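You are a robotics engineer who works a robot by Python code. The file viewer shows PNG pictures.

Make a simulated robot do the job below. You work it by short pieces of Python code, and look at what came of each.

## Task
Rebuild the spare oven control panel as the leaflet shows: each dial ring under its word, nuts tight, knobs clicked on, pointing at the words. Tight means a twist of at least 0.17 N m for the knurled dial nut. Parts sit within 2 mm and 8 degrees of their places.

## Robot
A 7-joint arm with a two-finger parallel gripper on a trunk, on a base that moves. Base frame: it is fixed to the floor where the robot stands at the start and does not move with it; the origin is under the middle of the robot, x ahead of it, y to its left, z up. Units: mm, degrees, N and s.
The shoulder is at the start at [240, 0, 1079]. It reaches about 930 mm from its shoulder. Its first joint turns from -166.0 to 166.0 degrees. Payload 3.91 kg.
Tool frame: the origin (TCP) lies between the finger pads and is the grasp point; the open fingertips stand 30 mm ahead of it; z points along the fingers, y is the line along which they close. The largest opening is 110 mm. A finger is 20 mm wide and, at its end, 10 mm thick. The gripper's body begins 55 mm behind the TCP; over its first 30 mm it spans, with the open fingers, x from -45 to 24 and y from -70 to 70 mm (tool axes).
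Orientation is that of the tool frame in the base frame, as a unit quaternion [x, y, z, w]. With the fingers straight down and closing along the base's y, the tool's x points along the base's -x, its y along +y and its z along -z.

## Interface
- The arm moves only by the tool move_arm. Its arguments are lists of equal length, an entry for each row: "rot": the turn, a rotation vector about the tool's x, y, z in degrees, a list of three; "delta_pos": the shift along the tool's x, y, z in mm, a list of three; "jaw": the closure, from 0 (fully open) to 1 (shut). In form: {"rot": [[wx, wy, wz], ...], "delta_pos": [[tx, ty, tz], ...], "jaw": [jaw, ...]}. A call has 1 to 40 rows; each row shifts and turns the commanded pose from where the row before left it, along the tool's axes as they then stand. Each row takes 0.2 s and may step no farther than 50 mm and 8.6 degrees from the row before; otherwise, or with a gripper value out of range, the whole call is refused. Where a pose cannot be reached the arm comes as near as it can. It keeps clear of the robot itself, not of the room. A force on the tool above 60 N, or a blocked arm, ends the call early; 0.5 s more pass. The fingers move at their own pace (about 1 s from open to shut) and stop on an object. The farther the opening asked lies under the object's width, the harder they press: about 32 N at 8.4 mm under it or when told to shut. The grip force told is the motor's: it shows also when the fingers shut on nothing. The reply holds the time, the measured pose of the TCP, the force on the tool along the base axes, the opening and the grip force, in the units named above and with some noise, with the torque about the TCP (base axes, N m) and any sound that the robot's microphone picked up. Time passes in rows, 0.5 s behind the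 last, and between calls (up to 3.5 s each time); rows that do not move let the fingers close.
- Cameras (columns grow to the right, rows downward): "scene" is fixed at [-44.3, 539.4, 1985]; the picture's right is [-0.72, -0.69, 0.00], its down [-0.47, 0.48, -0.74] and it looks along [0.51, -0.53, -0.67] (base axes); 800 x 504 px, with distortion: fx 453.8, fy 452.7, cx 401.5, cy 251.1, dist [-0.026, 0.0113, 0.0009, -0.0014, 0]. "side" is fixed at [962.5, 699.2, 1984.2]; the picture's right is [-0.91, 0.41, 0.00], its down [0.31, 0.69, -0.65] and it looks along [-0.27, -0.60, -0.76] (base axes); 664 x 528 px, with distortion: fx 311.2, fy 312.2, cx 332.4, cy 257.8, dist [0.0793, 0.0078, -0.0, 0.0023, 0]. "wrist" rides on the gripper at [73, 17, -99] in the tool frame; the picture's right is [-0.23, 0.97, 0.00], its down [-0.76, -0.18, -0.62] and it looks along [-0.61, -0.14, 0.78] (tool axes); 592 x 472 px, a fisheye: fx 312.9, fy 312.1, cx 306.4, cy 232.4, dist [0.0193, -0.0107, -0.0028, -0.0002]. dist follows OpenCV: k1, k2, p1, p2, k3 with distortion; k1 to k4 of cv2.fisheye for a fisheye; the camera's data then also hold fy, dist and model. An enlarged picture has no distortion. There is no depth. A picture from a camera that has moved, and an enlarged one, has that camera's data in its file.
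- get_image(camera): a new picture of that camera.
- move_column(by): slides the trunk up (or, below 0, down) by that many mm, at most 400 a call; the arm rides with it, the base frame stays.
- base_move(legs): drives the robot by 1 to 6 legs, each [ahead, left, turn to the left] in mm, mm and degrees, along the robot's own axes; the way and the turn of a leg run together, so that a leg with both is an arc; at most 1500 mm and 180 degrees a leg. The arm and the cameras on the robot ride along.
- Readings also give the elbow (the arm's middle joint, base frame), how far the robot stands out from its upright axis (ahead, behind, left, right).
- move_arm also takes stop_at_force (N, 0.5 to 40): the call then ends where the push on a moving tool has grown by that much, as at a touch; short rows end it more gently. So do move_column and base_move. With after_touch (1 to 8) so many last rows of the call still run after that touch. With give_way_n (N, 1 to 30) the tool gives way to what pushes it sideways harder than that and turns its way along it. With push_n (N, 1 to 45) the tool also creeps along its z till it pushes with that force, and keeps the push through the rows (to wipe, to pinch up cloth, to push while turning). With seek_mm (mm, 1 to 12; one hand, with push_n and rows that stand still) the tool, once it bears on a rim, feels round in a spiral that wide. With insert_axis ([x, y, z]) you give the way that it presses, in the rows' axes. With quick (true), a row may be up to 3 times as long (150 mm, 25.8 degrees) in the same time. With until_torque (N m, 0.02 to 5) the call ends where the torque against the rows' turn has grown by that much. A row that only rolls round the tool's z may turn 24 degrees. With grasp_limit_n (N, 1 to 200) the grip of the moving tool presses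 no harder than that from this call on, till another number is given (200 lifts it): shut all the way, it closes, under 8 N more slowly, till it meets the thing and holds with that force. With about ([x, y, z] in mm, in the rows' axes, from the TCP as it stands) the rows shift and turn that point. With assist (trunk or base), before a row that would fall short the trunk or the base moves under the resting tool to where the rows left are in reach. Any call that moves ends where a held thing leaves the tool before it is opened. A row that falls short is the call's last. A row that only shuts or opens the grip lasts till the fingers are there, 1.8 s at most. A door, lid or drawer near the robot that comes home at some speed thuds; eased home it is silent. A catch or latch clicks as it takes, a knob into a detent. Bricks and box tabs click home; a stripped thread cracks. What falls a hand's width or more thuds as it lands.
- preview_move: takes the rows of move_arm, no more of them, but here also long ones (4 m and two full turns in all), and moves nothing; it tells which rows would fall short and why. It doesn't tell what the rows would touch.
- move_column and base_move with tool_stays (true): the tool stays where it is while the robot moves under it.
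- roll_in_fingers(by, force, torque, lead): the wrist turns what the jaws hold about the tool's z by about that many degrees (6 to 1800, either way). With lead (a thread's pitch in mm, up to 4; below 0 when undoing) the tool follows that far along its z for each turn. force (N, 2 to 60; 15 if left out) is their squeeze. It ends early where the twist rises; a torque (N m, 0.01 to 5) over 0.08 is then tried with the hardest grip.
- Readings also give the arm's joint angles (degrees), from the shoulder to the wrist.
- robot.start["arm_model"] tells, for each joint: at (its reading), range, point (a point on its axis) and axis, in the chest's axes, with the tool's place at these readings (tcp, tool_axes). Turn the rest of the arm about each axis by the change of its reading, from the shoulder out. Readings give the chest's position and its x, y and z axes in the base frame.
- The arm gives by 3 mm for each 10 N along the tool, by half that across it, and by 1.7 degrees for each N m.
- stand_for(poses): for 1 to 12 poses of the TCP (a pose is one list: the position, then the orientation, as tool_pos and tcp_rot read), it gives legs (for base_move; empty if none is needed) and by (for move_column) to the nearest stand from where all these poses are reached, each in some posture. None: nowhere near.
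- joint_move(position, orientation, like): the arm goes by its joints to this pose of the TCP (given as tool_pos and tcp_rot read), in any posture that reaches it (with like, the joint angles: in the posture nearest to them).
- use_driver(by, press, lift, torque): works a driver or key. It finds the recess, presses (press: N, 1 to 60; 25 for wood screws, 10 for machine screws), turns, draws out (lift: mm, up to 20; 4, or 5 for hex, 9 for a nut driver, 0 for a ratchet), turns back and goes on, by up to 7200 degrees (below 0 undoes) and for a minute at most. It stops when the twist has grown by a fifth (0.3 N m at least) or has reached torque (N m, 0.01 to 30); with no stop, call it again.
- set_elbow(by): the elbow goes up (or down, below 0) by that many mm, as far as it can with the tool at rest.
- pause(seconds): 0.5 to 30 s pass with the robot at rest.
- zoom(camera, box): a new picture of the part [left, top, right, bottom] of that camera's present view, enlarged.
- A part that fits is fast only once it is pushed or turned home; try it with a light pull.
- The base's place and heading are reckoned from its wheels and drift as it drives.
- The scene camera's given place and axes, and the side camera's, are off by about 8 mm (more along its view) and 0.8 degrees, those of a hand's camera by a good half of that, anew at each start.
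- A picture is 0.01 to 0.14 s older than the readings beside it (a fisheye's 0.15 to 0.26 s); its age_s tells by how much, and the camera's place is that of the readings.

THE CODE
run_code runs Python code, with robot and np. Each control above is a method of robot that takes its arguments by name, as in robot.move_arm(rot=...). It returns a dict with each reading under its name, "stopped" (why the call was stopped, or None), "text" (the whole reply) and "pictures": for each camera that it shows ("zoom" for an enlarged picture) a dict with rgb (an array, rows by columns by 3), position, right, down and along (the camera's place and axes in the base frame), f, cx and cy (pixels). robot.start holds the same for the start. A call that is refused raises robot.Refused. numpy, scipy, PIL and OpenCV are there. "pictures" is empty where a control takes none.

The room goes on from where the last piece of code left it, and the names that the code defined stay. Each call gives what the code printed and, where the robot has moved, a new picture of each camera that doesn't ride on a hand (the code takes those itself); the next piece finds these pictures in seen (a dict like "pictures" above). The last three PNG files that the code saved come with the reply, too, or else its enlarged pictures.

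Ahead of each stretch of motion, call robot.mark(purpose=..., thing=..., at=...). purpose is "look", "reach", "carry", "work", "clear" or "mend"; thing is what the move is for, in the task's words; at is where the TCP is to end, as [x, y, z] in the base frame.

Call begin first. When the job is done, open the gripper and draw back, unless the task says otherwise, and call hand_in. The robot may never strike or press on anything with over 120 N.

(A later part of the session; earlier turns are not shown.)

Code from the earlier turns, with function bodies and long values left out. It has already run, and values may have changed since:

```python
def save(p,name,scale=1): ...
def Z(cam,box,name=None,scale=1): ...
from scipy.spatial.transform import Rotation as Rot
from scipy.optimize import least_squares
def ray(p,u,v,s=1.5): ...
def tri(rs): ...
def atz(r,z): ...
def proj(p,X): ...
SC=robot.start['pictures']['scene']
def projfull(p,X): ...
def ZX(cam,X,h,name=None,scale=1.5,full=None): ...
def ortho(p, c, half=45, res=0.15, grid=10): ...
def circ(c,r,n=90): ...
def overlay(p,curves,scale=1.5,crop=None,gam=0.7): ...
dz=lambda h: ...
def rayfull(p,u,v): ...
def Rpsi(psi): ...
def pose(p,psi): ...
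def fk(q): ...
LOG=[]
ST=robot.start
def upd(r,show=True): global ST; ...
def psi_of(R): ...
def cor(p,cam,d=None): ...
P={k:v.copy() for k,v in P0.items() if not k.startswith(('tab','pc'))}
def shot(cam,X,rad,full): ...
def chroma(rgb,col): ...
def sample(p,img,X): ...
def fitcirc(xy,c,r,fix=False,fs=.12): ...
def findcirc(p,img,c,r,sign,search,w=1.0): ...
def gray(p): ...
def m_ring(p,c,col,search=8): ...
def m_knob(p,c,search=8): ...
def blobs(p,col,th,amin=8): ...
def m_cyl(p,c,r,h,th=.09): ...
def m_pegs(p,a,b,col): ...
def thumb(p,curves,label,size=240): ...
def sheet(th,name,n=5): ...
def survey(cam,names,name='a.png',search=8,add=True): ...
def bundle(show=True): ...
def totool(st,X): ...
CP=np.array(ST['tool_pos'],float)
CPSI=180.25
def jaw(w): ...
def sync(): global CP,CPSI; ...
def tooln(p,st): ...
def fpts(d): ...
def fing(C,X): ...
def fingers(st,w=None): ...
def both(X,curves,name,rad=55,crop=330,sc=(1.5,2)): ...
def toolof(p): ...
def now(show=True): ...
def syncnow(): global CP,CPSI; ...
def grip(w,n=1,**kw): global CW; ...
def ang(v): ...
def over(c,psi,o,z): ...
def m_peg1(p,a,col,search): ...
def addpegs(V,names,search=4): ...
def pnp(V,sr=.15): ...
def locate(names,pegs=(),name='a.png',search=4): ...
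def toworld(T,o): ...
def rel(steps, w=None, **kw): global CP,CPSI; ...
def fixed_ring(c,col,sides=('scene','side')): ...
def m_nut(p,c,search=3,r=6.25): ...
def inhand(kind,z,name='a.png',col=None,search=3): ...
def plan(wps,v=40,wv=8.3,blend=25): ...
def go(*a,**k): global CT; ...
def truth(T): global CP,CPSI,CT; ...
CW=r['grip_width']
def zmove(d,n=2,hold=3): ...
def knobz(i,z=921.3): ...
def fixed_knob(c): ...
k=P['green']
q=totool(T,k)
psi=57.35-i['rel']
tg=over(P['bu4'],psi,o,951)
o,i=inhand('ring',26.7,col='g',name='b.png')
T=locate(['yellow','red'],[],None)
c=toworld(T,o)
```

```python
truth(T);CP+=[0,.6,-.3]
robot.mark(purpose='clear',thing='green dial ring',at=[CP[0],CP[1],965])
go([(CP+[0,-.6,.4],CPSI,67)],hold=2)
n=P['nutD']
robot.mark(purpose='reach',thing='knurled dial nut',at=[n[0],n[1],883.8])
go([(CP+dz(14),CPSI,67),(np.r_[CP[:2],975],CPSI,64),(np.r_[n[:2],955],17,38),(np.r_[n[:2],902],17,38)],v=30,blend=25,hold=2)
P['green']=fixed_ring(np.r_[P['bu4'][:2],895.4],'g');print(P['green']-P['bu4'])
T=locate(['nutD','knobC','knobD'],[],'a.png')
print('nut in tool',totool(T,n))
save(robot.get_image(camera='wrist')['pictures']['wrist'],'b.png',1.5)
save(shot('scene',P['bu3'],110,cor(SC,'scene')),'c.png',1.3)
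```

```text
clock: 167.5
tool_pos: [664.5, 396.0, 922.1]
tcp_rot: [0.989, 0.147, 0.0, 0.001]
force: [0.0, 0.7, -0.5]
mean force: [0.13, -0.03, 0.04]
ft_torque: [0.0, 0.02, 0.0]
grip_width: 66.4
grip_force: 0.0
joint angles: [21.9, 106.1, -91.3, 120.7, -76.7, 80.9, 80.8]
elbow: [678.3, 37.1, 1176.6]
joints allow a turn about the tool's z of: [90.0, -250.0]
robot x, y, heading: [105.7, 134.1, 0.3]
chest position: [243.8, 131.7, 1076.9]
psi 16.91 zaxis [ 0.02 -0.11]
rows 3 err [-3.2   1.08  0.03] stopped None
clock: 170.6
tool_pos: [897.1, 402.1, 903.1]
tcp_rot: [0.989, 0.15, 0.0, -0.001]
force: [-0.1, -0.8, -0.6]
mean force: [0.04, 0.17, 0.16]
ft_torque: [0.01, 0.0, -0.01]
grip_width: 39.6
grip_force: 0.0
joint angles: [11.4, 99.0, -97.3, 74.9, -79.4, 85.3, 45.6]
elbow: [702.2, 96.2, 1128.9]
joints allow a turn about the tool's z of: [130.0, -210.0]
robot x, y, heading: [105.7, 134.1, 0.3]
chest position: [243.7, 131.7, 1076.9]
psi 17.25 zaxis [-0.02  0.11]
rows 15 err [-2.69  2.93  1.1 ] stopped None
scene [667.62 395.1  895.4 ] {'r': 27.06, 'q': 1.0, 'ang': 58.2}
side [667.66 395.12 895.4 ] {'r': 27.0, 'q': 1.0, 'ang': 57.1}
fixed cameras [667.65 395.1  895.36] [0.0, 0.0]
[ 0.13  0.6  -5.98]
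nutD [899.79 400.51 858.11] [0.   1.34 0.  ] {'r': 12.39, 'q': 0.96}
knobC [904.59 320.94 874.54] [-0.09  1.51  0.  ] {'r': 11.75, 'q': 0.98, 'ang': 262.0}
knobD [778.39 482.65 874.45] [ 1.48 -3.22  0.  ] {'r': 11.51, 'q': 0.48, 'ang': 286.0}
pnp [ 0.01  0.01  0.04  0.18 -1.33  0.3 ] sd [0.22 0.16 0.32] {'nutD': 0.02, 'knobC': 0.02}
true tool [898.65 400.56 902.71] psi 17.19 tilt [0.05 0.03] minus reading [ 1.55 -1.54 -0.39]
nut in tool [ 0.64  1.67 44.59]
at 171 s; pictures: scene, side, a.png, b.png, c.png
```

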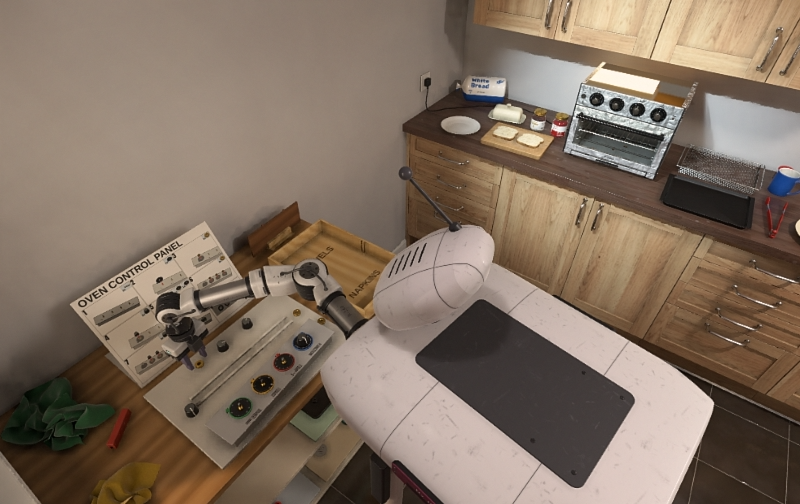

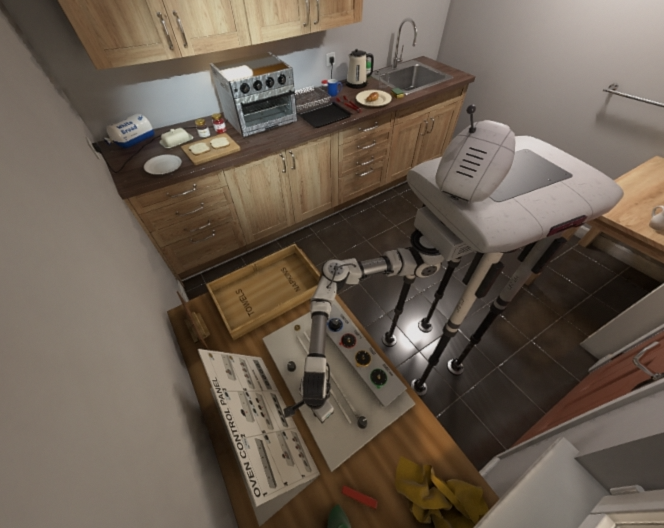

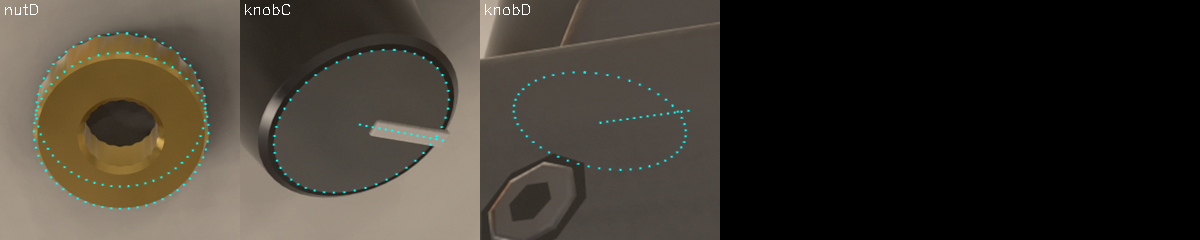

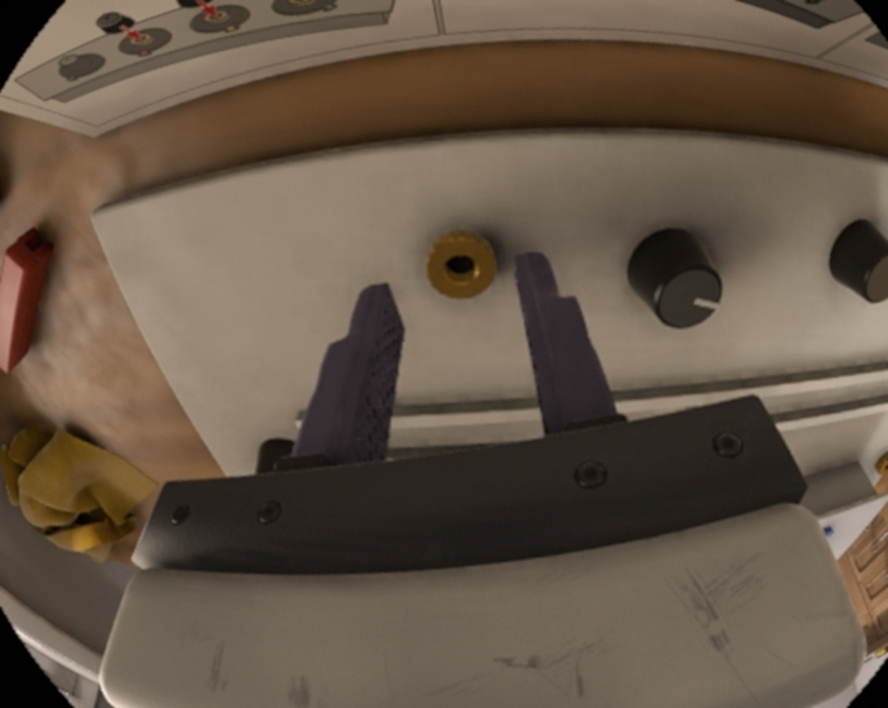

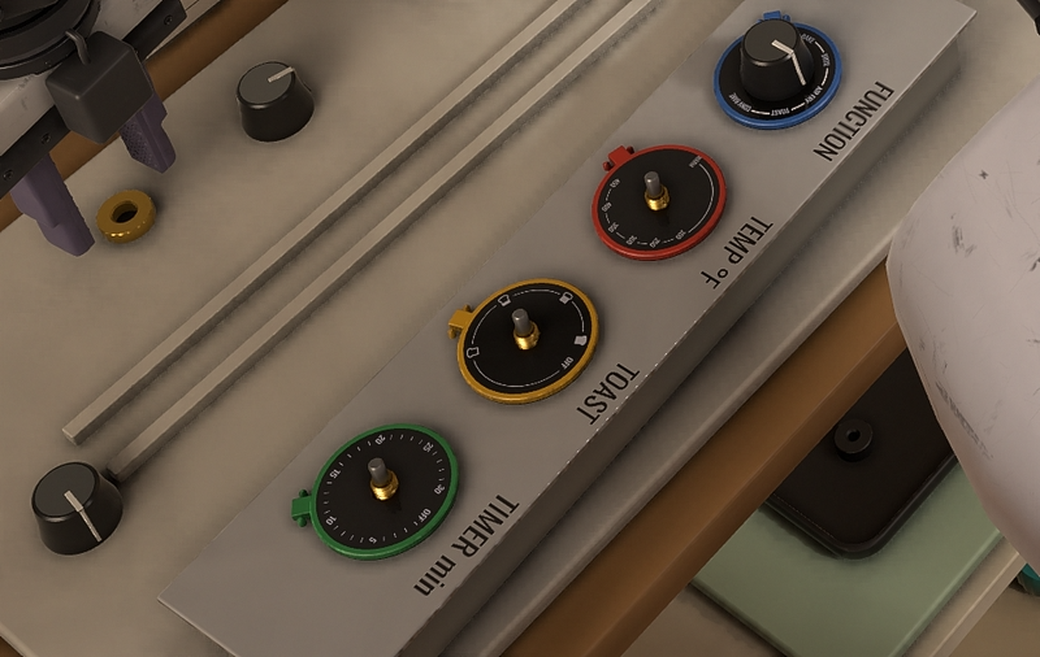

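```python
def pick_nut(name,marks,psi):
    global T,o,i
    n=P[name];truth(T)
    r=go([(np.r_[n[:2],894],psi,CW),(np.r_[n[:2],884.3],psi,CW)],v=5,blend=3,stop_at_force=5,hold=2)
    T=locate([name]+marks,[],None)
    q=totool(T,n);print('nut in tool',q)
    if q[2]<27.6 and abs(q[0])<1.6 and abs(q[1])<2.5:
        r=grip(16,3)
        o,i=inhand('nut',q[2],name='b.png')
        return True
print(pick_nut('nutD',['knobC','knobA'],17))
```

```text
clock: 172.4
tool_pos: [899.3, 399.1, 882.5]
tcp_rot: [0.989, 0.15, 0.0, -0.001]
force: [0.2, -0.3, 0.1]
mean force: [-0.06, -0.38, 0.08]
ft_torque: [-0.04, -0.04, 0.0]
grip_width: 39.6
grip_force: 0.0
joint angles: [11.5, 97.6, -98.4, 74.8, -80.4, 83.8, 45.3]
elbow: [702.7, 93.7, 1119.2]
joints allow a turn about the tool's z of: [130.0, -210.0]
robot x, y, heading: [105.7, 134.1, 0.3]
chest position: [243.8, 131.7, 1076.9]
psi 17.25 zaxis [-0.02  0.11]
rows 8 err [-0.49 -0.07 -1.8 ] stopped None
nutD [897.9  400.61 858.11] [-1.89  1.43  0.  ] {'r': 12.41, 'q': 0.97}
knobC [902.7  320.95 874.54] [-1.97  1.52  0.  ] {'r': 11.76, 'q': 0.99, 'ang': 261.6}
knobA failed TypeError("'NoneType' object is not subscriptable")
pnp [ 0.01  0.    0.04  1.97 -1.44  0.12] sd [0.21 0.14 0.28] {'nutD': 0.01, 'knobC': 0.02}
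true tool [900.9  398.05 883.48] psi 17.19 tilt [0.08 0.09] minus reading [ 1.6  -1.05  0.98]
nut in tool [-0.77 -1.37 25.37]
clock: 173.8
tool_pos: [897.8, 398.7, 882.7]
tcp_rot: [0.989, 0.15, 0.0, -0.001]
force: [0.1, 0.1, -0.8]
mean force: [-0.06, -0.18, 0.01]
ft_torque: [0.02, 0.0, 0.0]
grip_width: 23.6
grip_force: 31.5
joint angles: [11.5, 97.6, -98.4, 74.9, -80.4, 83.8, 45.5]
elbow: [701.2, 98.9, 1120.2]
joints allow a turn about the tool's z of: [130.0, -210.0]
robot x, y, heading: [105.7, 134.1, 0.3]
chest position: [243.8, 131.7, 1076.9]
psi 17.25 zaxis [-0.02  0.11]
in hand [-0.69 -0.3  25.37] {'r': 6.17, 'q': 0.78}
True
at 174 s; pictures: scene, side, b.png
```

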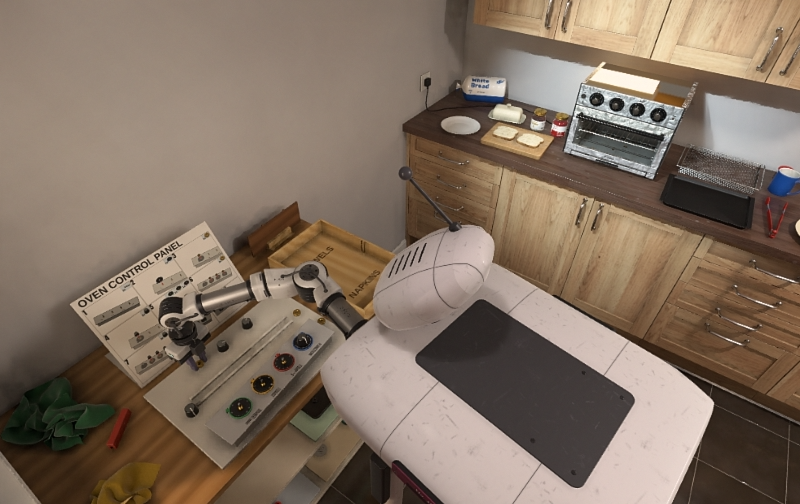

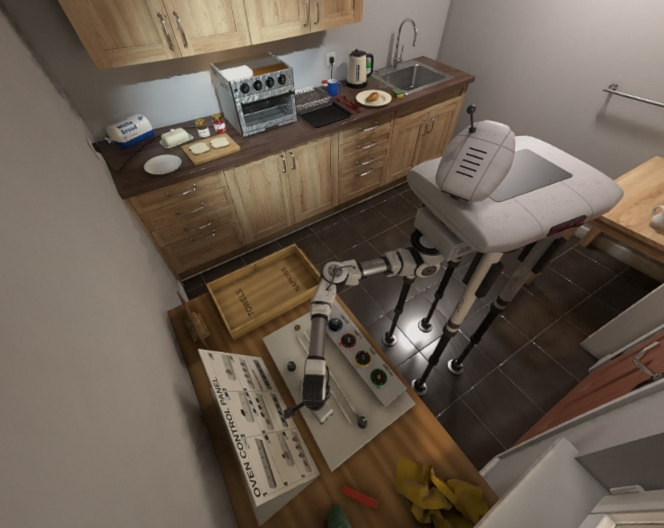

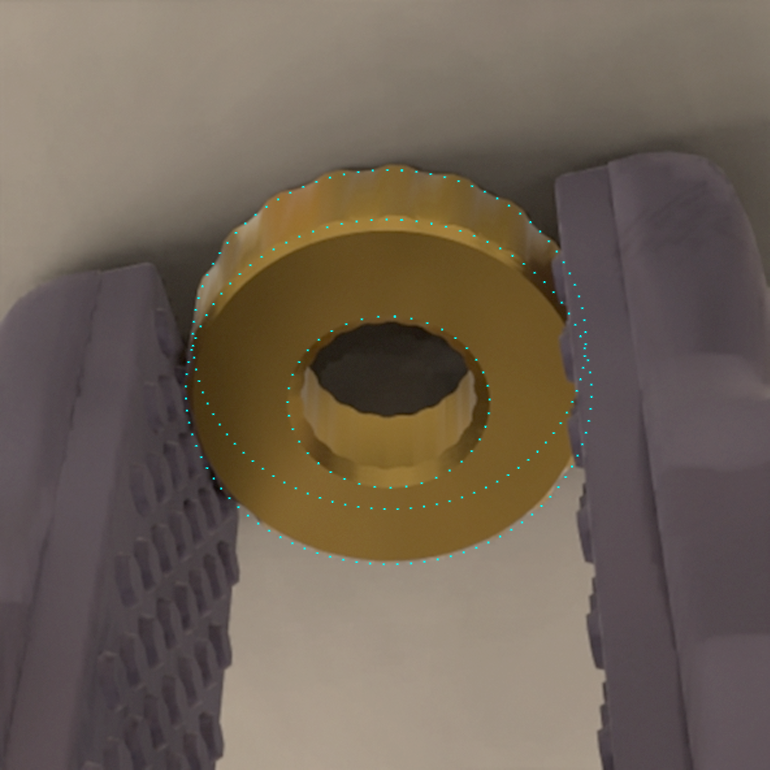

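```python
def carry_nut(j,psi,marks,pre=(-1.3,0)):
    global T,c,o,i
    truth(T);bu=P['bu'+j]
    tg=over(bu,psi,o,950.5)+np.r_[pre,0]
    robot.mark(purpose='carry',thing='knurled dial nut',at=[bu[0],bu[1],932])
    d=psi-CPSI
    go([(CP+dz(12),CPSI,16),(np.r_[CP[:2],972],CPSI+.15*d,16),(tg+dz(20),psi-.06*d,16),(tg,psi,16)],v=30,hold=2)
    o,i=inhand('nut',o[2],name='b.png')
    T=locate(marks,[],None)
    c=toworld(T,o);print('nut',c,c-bu)
    both(c-dz(10),[circ(c,12.4),circ(c-dz(7),12.4),circ(c,6.2,30)],'c.png',rad=35)
carry_nut('4',17,['green','yellow','red'])
```

```text
clock: 176.9
tool_pos: [662.5, 394.6, 950.8]
tcp_rot: [0.989, 0.15, 0.0, -0.001]
force: [0.2, 0.0, 0.1]
mean force: [0.29, 0.03, -0.81]
ft_torque: [0.0, -0.04, -0.01]
grip_width: 23.6
grip_force: 31.8
joint angles: [22.7, 108.4, -88.1, 120.3, -73.1, 82.3, 79.9]
elbow: [672.5, 36.4, 1192.4]
joints allow a turn about the tool's z of: [90.0, -250.0]
robot x, y, heading: [105.7, 134.1, 0.3]
chest position: [245.2, 133.0, 1076.2]
psi 17.25 zaxis [-0.02  0.11]
rows 15 err [-4.46  0.18  0.3 ] stopped None
in hand [-1.   -0.27 25.37] {'r': 5.99, 'q': 0.66}
green [664.83 394.59 895.36] [-2.81 -0.51  0.  ] {'r': 27.24, 'q': 0.7, 'ang': 56.5}
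yellow [682.18 313.16 895.36] [-2.62 -1.1   0.  ] {'r': 27.17, 'q': 1.0, 'ang': 27.4}
red [700.05 231.75 895.42] [-2.49 -1.97  0.  ] {'r': 27.17, 'q': 0.99, 'ang': 359.0}
pnp [ 0.05 -0.   -0.02  2.16  0.41 -1.24] sd [0.24 0.15 0.35] {'green': 0.03, 'yellow': 0.06, 'red': 0.03}
true tool [665.82 394.96 949.71] psi 17.10 tilt [-0.06  0.14] minus reading [ 3.32  0.36 -1.09]
nut [664.76 394.99 924.35] [-2.75  0.5  23.  ]
at 177 s; pictures: scene, side, b.png, c.png
```

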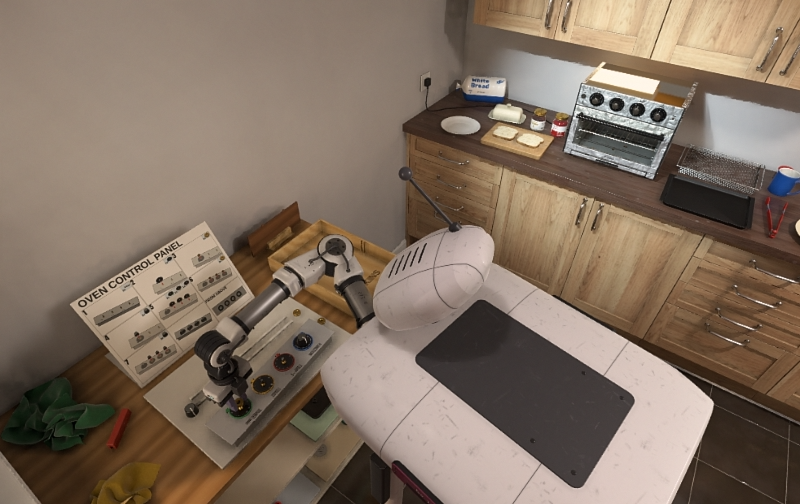

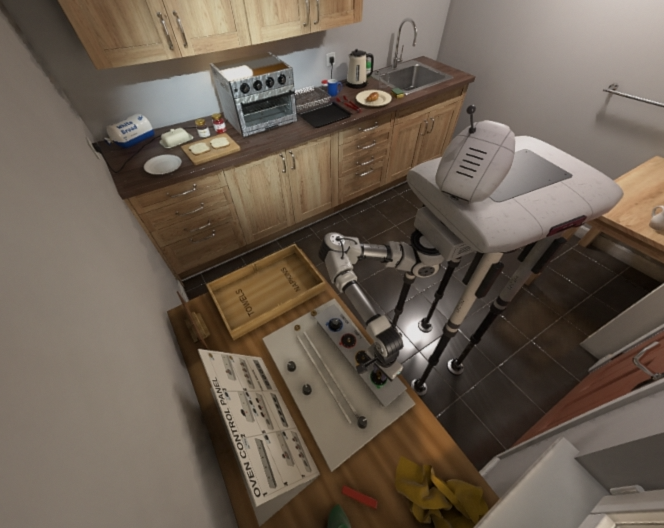

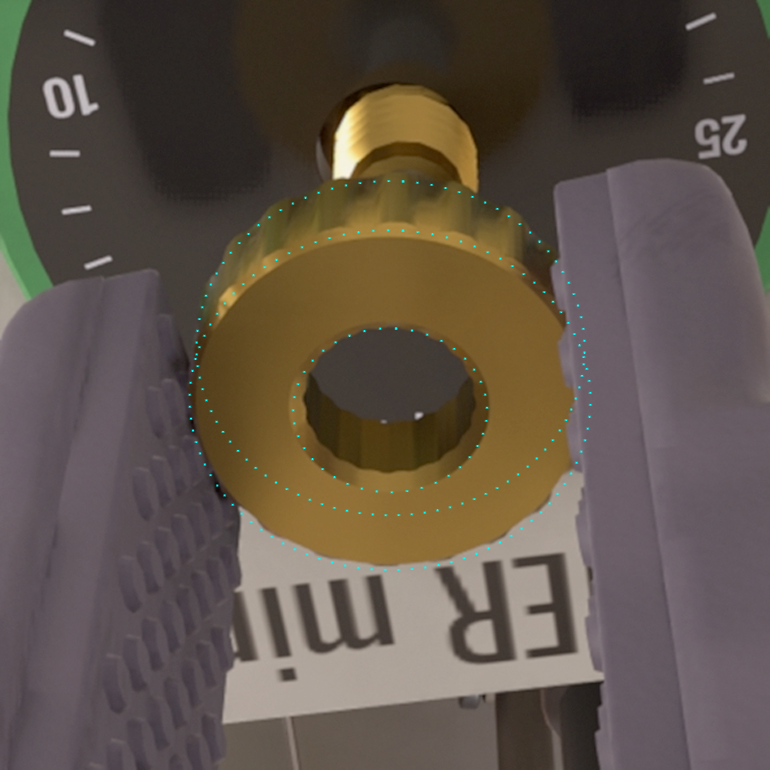

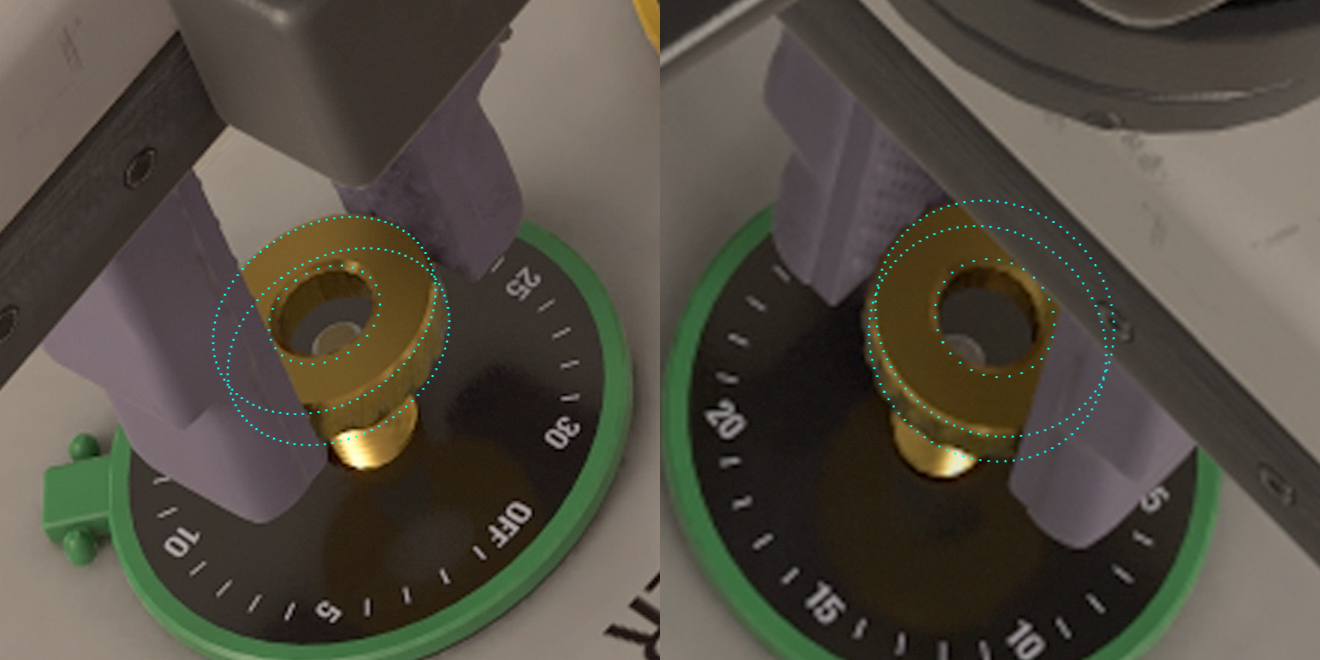

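```python
def seat_nut(j,d,marks,depth=22):
    global T,c
    bu=P['bu'+j]
    r=rel([([d[0],d[1],-3],0),([d[0],d[1],-depth],0)],v=2.5,blend=1,stop_at_force=5,hold=2)
    T=locate(marks,[],None)
    c=toworld(T,o);print('nut',c,c-bu)
    inhand('nut',o[2],name='b.png')
    x=np.r_[bu[:2],906.7];both(x,[circ(x,12.4),circ(x-dz(7),12.4),circ(x,6.2,30)],'c.png',rad=35)
o=np.array([-.5,-.3,25.3])
seat_nut('4',(2.1,-.6),['green','yellow','red'])
```

```text
clock: 179.3
tool_pos: [665.9, 396.4, 934.7]
tcp_rot: [0.989, 0.15, 0.0, -0.001]
force: [0.0, -0.9, -0.3]
ft_torque: [-0.08, 0.0, 0.01]
grip_width: 23.7
grip_force: 31.8
joint angles: [22.3, 107.4, -90.2, 120.3, -75.0, 81.1, 79.9]
elbow: [671.6, 35.3, 1184.5]
joints allow a turn about the tool's z of: [90.0, -250.0]
robot x, y, heading: [105.7, 134.1, 0.3]
chest position: [245.2, 133.1, 1076.2]
stopped in row 10: the force on the tool changed by as much as was asked; the commanded pose now lies on the row's line, as far along as the tool got
psi 17.25 zaxis [-0.02  0.11]
rows 13 err [1.3 2.4 5.9] stopped stopped in row 10: the force on the tool changed by as much as was asked; the commanded pose now lies on the row's line, as far along as the tool got
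green [663.77 395.39 895.36] [-3.88  0.29  0.  ] {'r': 27.45, 'q': 0.75, 'ang': 56.4}
yellow [681.2  313.08 895.36] [-3.6  -1.19  0.  ] {'r': 27.42, 'q': 1.0, 'ang': 27.0}
red [699.26 230.91 895.42] [-3.28 -2.8   0.  ] {'r': 27.43, 'q': 0.96, 'ang': 358.5}
pnp [ 0.04 -0.    0.    2.42 -0.38 -2.5 ] sd [0.22 0.13 0.32] {'green': 0.01, 'yellow': 0.02, 'red': 0.02}
true tool [668.45 394.28 932.15] psi 17.16 tilt [0.09 0.16] minus reading [ 2.55 -2.12 -2.55]
nut [667.93 394.49 906.85] [ 0.41 -0.01  5.5 ]
in hand [-1.01 -0.3  25.3 ] {'r': 6.15, 'q': 0.85}
at 179 s; pictures: scene, side, b.png, c.png
```

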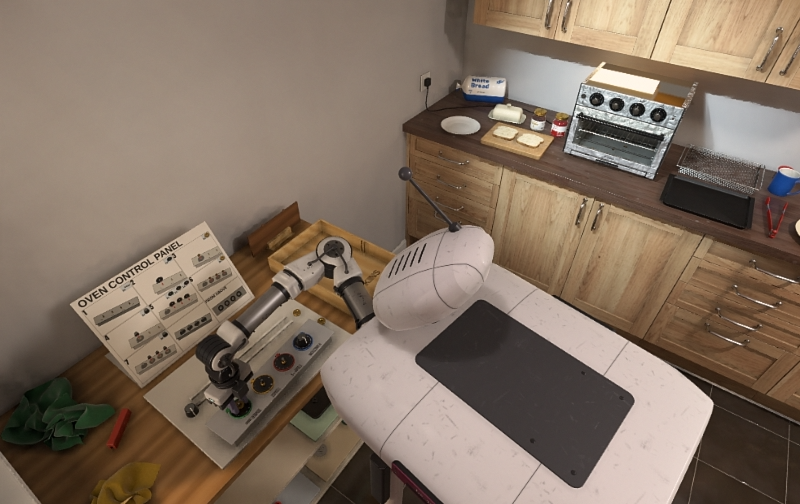

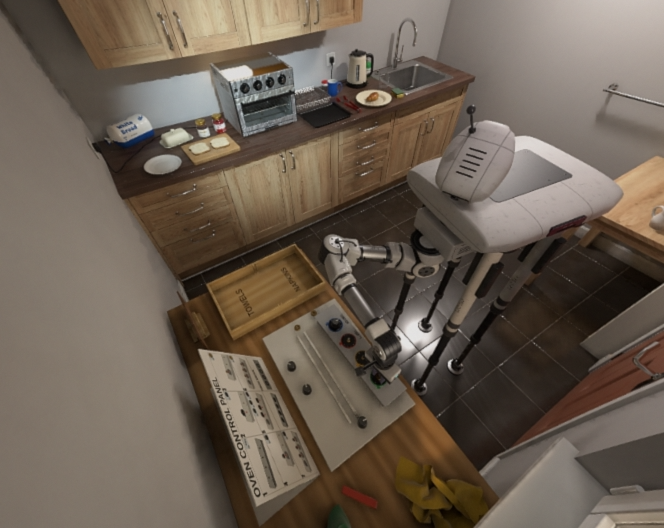

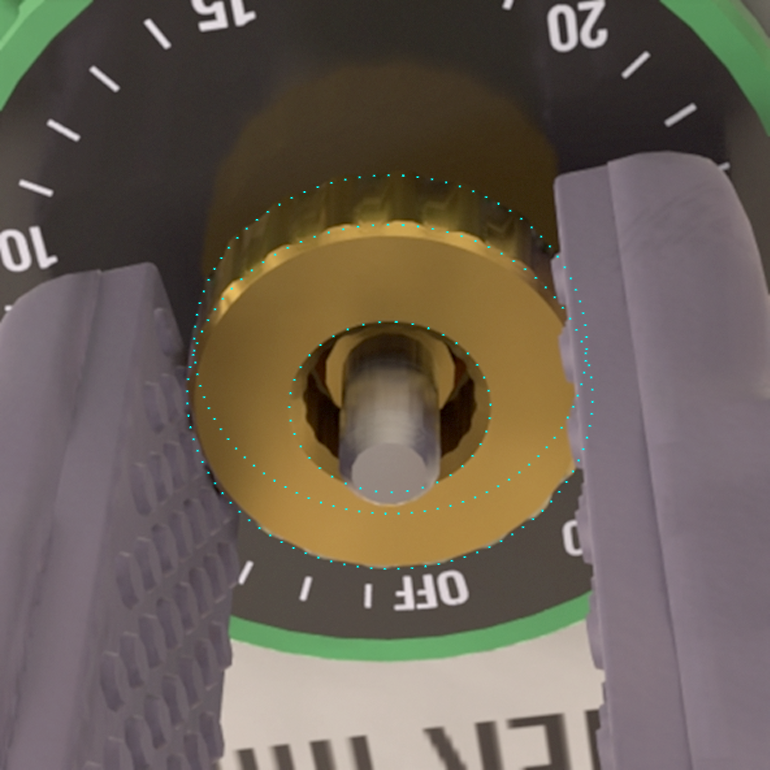

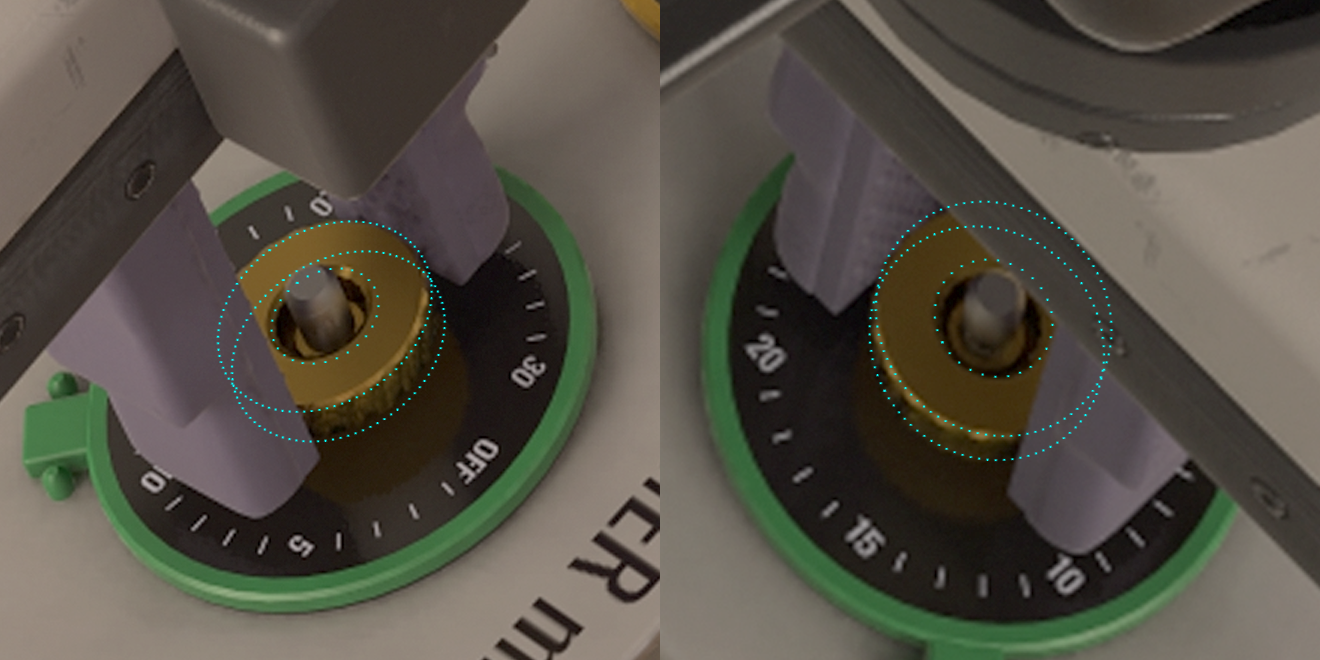

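```python
def run_nut(j,marks,lead=.9):
    global T,CW,CPSI
    bu=P['bu'+j];j7=ST['joint angles'][6]
    robot.mark(purpose='work',thing='knurled dial nut',at=[bu[0],bu[1],928.5])
    r=upd(robot.roll_in_fingers(by=1500,force=15,torque=0.23,lead=lead))
    CPSI-=r['joint angles'][6]-j7
    sync();CW=r['grip_width']
    T=locate(marks,[],None)
    x=np.r_[bu[:2],902.4];q,_=inhand('nut',T['tool_pos'][2]-902.4,name='b.png');print('nut off',toworld(T,q)-x)
    both(x,[circ(x,12.4),circ(x-dz(7),12.4),circ(x,6.2,30)],'c.png',rad=35)
run_nut('4',['green','yellow','red','knobD','knobC'])
```

```text
clock: 242.3
tool_pos: [666.6, 396.6, 930.9]
tcp_rot: [0.415, 0.91, -0.002, 0.002]
force: [-1.1, -0.4, 0.2]
mean force: [-0.46, 0.07, 0.2]
ft_torque: [0.01, -0.02, -0.01]
grip_width: 37.1
grip_force: 0.1
joint angles: [21.9, 102.9, -88.1, 120.2, -77.9, 85.4, -32.8]
elbow: [682.4, 36.7, 1162.6]
robot x, y, heading: [105.7, 134.1, 0.3]
chest position: [245.3, 133.1, 1076.6]
fingers rolled: 1204.0
strokes: 10
stopped: the twist at the wrist rose to the torque asked for
psi 130.97 zaxis [ 0.11 -0.3 ]
green [664.87 394.87 895.36] [-2.78 -0.23  0.  ] {'r': 27.19, 'q': 0.74, 'ang': 57.2}
yellow [683.36 314.23 895.36] [-1.44 -0.03  0.  ] {'r': 25.86, 'q': 0.39, 'ang': 29.8}
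red [706.87 230.19 895.42] [ 4.32 -3.52  0.  ] {'r': 26.29, 'q': 0.28, 'ang': 132.3}
knobD [773.79 486.1  874.45] [-3.11  0.23  0.  ] {'r': 11.86, 'q': 0.98, 'ang': 180.9}
knobC [904.76 317.74 874.54] [ 0.09 -1.69  0.  ] {'r': 11.64, 'q': 0.45, 'ang': 139.5}
pnp [ 0.02 -0.07 -0.15  2.81  0.07 -0.21] sd [0.17 0.28 0.4 ] {'green': 0.03, 'knobD': 0.04}
true tool [667.16 395.63 932.11] psi 130.84 tilt [ 0.12 -0.33] minus reading [ 0.56 -0.97  1.21]
in hand [-1.35 -0.39 29.72] {'r': 6.22, 'q': 0.68}
nut off [ 0.3  -0.31  0.  ]
at 242 s; pictures: scene, side, b.png, c.png
```

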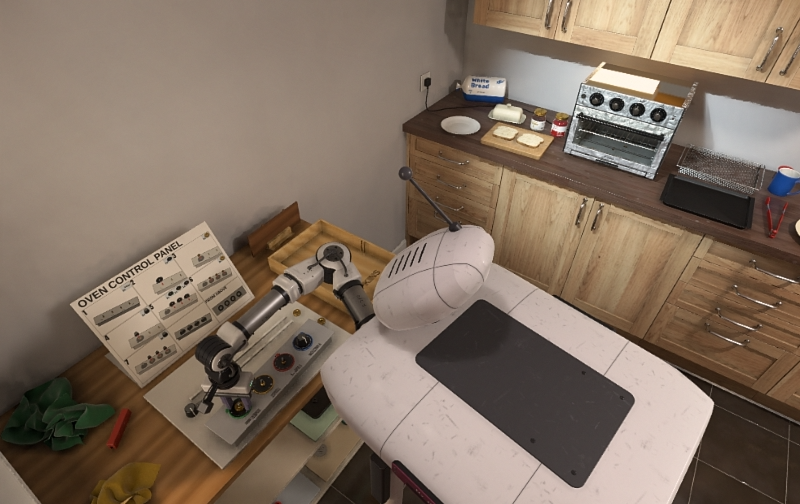

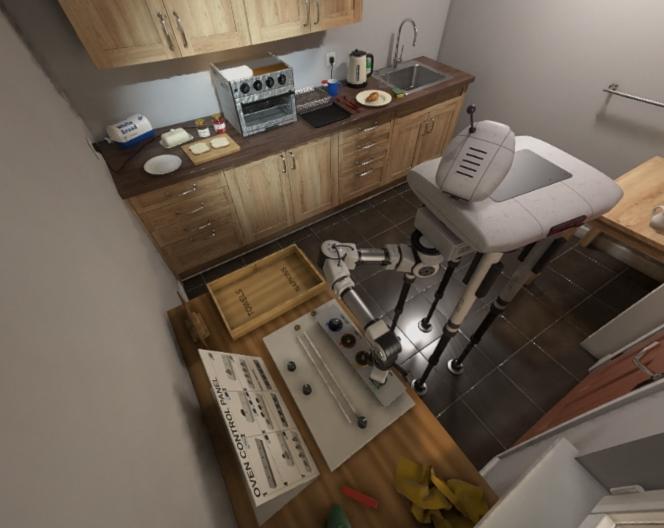

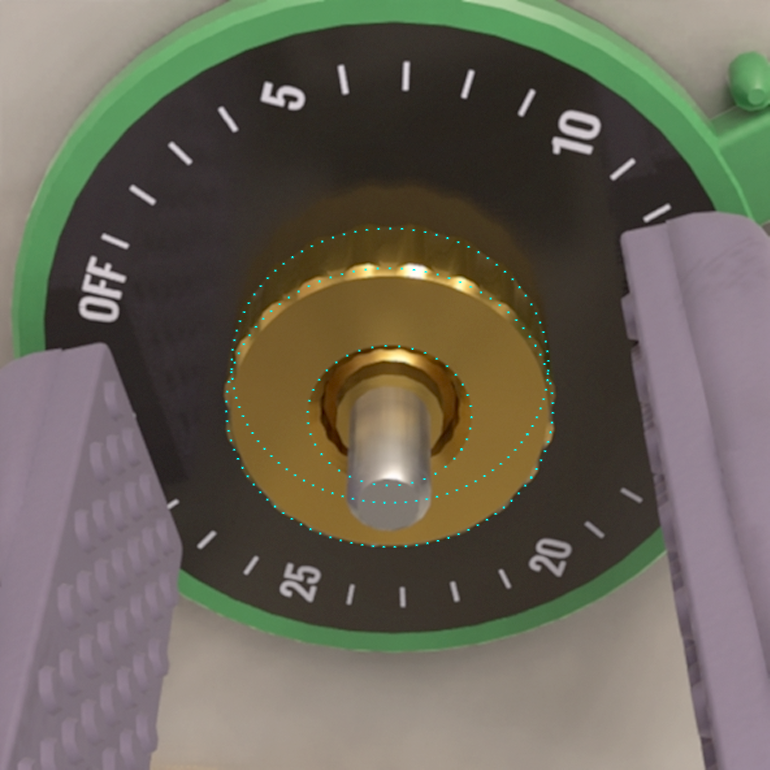

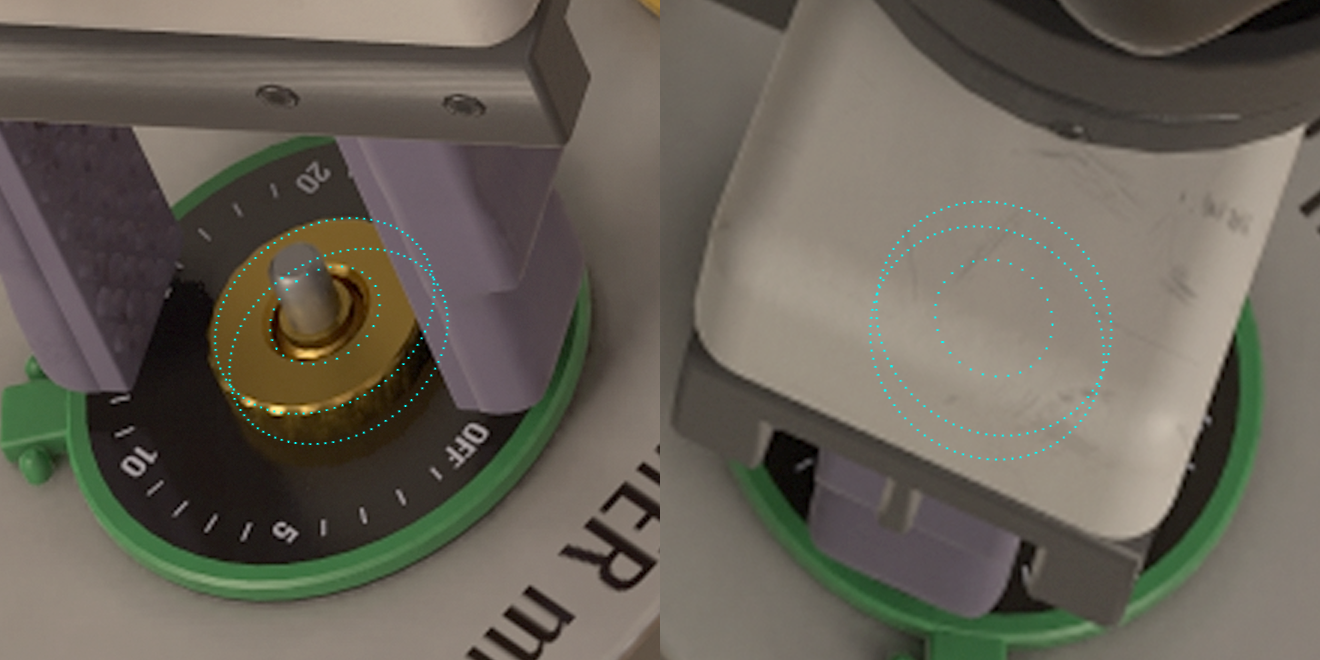

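```python
def pnp(V,sr=.12):
    q=cor(V['raw'],'wrist');t=toolof(V['raw']);ks=list(V['obs']);D=np.array([V['obs'][k] for k in ks]);X=np.array([P[k] for k in ks]);M=np.c_[q['right'],q['down'],q['along']]
    sg=np.array([.25 if k[:2]=='bu' else .12 for k in ks])
    rk=[k for k in ks if k in('blue','red','green','yellow') or k[:3] in('nut','kno')]
    rr=np.array([np.linalg.norm(V['at'][k]-q['position'])*{'nut':12.42,'kno':11.78}.get(k[:3],27.0)/V['info'][k]['r'] for k in rk]);rs=np.array([.006 if k[:3] in('nut','kno') else .002 for k in rk])*rr;XR=np.array([P[k] for k in rk]).reshape(-1,3)
    def f(x):
        R=Rot.from_rotvec(np.radians(x[:3])).as_matrix();o=t['tool_pos']+x[3:]+R@(q['position']-t['tool_pos'])
        return np.r_[x[:3]/sr,x[3:]/2,(np.cross((X-o)@(R@M),D)/sg[:,None]).ravel(),(np.linalg.norm(XR-o,axis=1)-rr)/rs]
    x=least_squares(f,np.zeros(6)).x;s=least_squares(f,x,loss='cauchy',f_scale=2);x=s.x
    e=np.linalg.norm(f(x)[6:6+3*len(ks)].reshape(-1,3),axis=1)*sg
    R=Rot.from_rotvec(np.radians(x[:3]))*Rot.from_quat(t['tcp_rot'])
    T=dict(tool_pos=t['tool_pos']+x[3:],tcp_rot=R.as_quat(),grip_width=ST['grip_width'],psi=CPSI+(psi_of(R)-CPSI+180)%360-180)
    print('pnp',x,'sd',np.sqrt(np.diag(np.linalg.inv(s.jac.T@s.jac)))[3:],dict(zip(ks,np.round(e,2).tolist())))
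    print('true tool',T['tool_pos'],'psi %.2f'%T['psi'],'tilt',np.degrees(R.as_matrix()[:2,2]),'minus reading',T['tool_pos']-ST['tool_pos'])
    V['T']=T;V['st']=dict(LOG[-1]);return T
T=locate(['green','knobD'],[],None)
truth(T)
n=P['nutA']
robot.mark(purpose='reach',thing='knurled dial nut',at=[n[0],n[1],884])
go([(CP+dz(14),CPSI,38),(np.r_[CP[:2],975],CPSI-2,38),(np.r_[n[:2],958],101,38),(np.r_[n[:2],902],100,38)],v=34,blend=25,hold=2)
for k_,col in(('green','g'),('yellow','y'),('red','r')):
    x=fixed_ring(P[k_],col);print(k_,'moved',x-P[k_])
x=fixed_knob(P['knob1']);print('knob1 moved',x-P['knob1'])
T=locate(['nutA','nutC','knobA'],[],'a.png')
print('nut in tool',totool(T,n))
save(robot.get_image(camera='wrist')['pictures']['wrist'],'b.png',1.5)
x=np.r_[P['bu4'][:2],902.4];both(x,[circ(x,12.4),circ(x,6.2,30)],'c.png',rad=35);
```

```text
green [664.88 394.88 895.36] [-2.77 -0.22  0.  ] {'r': 27.19, 'q': 0.75, 'ang': 57.2}
knobD [773.79 486.1  874.45] [-3.11  0.23  0.  ] {'r': 11.86, 'q': 0.98, 'ang': 180.9}
pnp [ 0.09 -0.17 -0.07  2.91 -0.19 -0.67] sd [0.18 0.21 0.31] {'green': 0.07, 'knobD': 0.08}
true tool [667.26 395.37 931.66] psi 130.92 tilt [ 0.23 -0.26] minus reading [ 0.66 -1.23  0.76]
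clock: 245.9
tool_pos: [857.3, 84.1, 903.6]
tcp_rot: [0.64, 0.768, -0.002, 0.0]
force: [0.1, 0.3, 0.5]
mean force: [0.21, 0.09, -0.63]
ft_torque: [-0.02, -0.03, 0.02]
grip_width: 37.1
grip_force: 0.1
joint angles: [56.0, 97.1, -91.5, 100.4, -83.3, 87.5, -56.0]
elbow: [575.5, -141.0, 1122.2]
joints allow a turn about the tool's z of: [230.0, -110.0]
robot x, y, heading: [105.6, 134.1, 0.3]
chest position: [245.2, 133.1, 1076.6]
psi 100.39 zaxis [-0.15 -0.18]
rows 17 err [2.27 1.14 1.6 ] stopped None
scene [668.44 395.65 895.36] {'r': 27.06, 'q': 1.0, 'ang': 58.2}
side [668.47 395.66 895.36] {'r': 27.01, 'q': 1.0, 'ang': 56.9}
fixed cameras [668.46 395.64 895.33] [0.0, 0.0]
green moved [ 0.82  0.54 -0.03]
scene [685.43 314.8  895.36] {'r': 27.01, 'q': 1.0, 'ang': 28.8}
side [685.45 314.75 895.36] {'r': 26.93, 'q': 1.0, 'ang': 27.1}
fixed cameras [685.44 314.78 895.36] [0.0, 0.0]
yellow moved [ 0.64  0.51 -0.  ]
scene [702.94 234.29 895.42] {'r': 27.0, 'q': 0.99, 'ang': 358.9}
side [702.97 234.14 895.42] {'r': 26.92, 'q': 0.99, 'ang': 358.1}
fixed cameras [702.97 234.22 895.43] [0.1, 0.1]
red moved [0.42 0.51 0.  ]
scene [719.66 154.78 920.96] {'r': 11.76, 'q': 0.97, 'ang': 191.3}
side [719.85 154.73 920.96] {'r': 11.8, 'q': 0.99, 'ang': 191.1}
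fixed cameras [719.81 154.68 920.78] [0.0, 0.0]
knob1 moved [ 0.3   0.4  -0.18]
nutA [854.28  83.12 858.05] [-0.75  0.16  0.  ] {'r': 12.5, 'q': 1.0}
nutC [769.56  50.26 858.03] [-0.98  0.28  0.  ] {'r': 12.48, 'q': 0.97}
knobA failed TypeError("'NoneType' object is not subscriptable")
pnp [-0.02  0.03  0.05  0.75 -0.46 -0.47] sd [0.15 0.24 0.35] {'nutA': 0.04, 'nutC': 0.04}
true tool [856.52  83.83 903.71] psi 100.42 tilt [-0.1  -0.24] minus reading [-0.78 -0.27  0.11]
nut in tool [-0.41 -1.51 45.67]
at 246 s; pictures: scene, side, a.png, b.png, c.png
```

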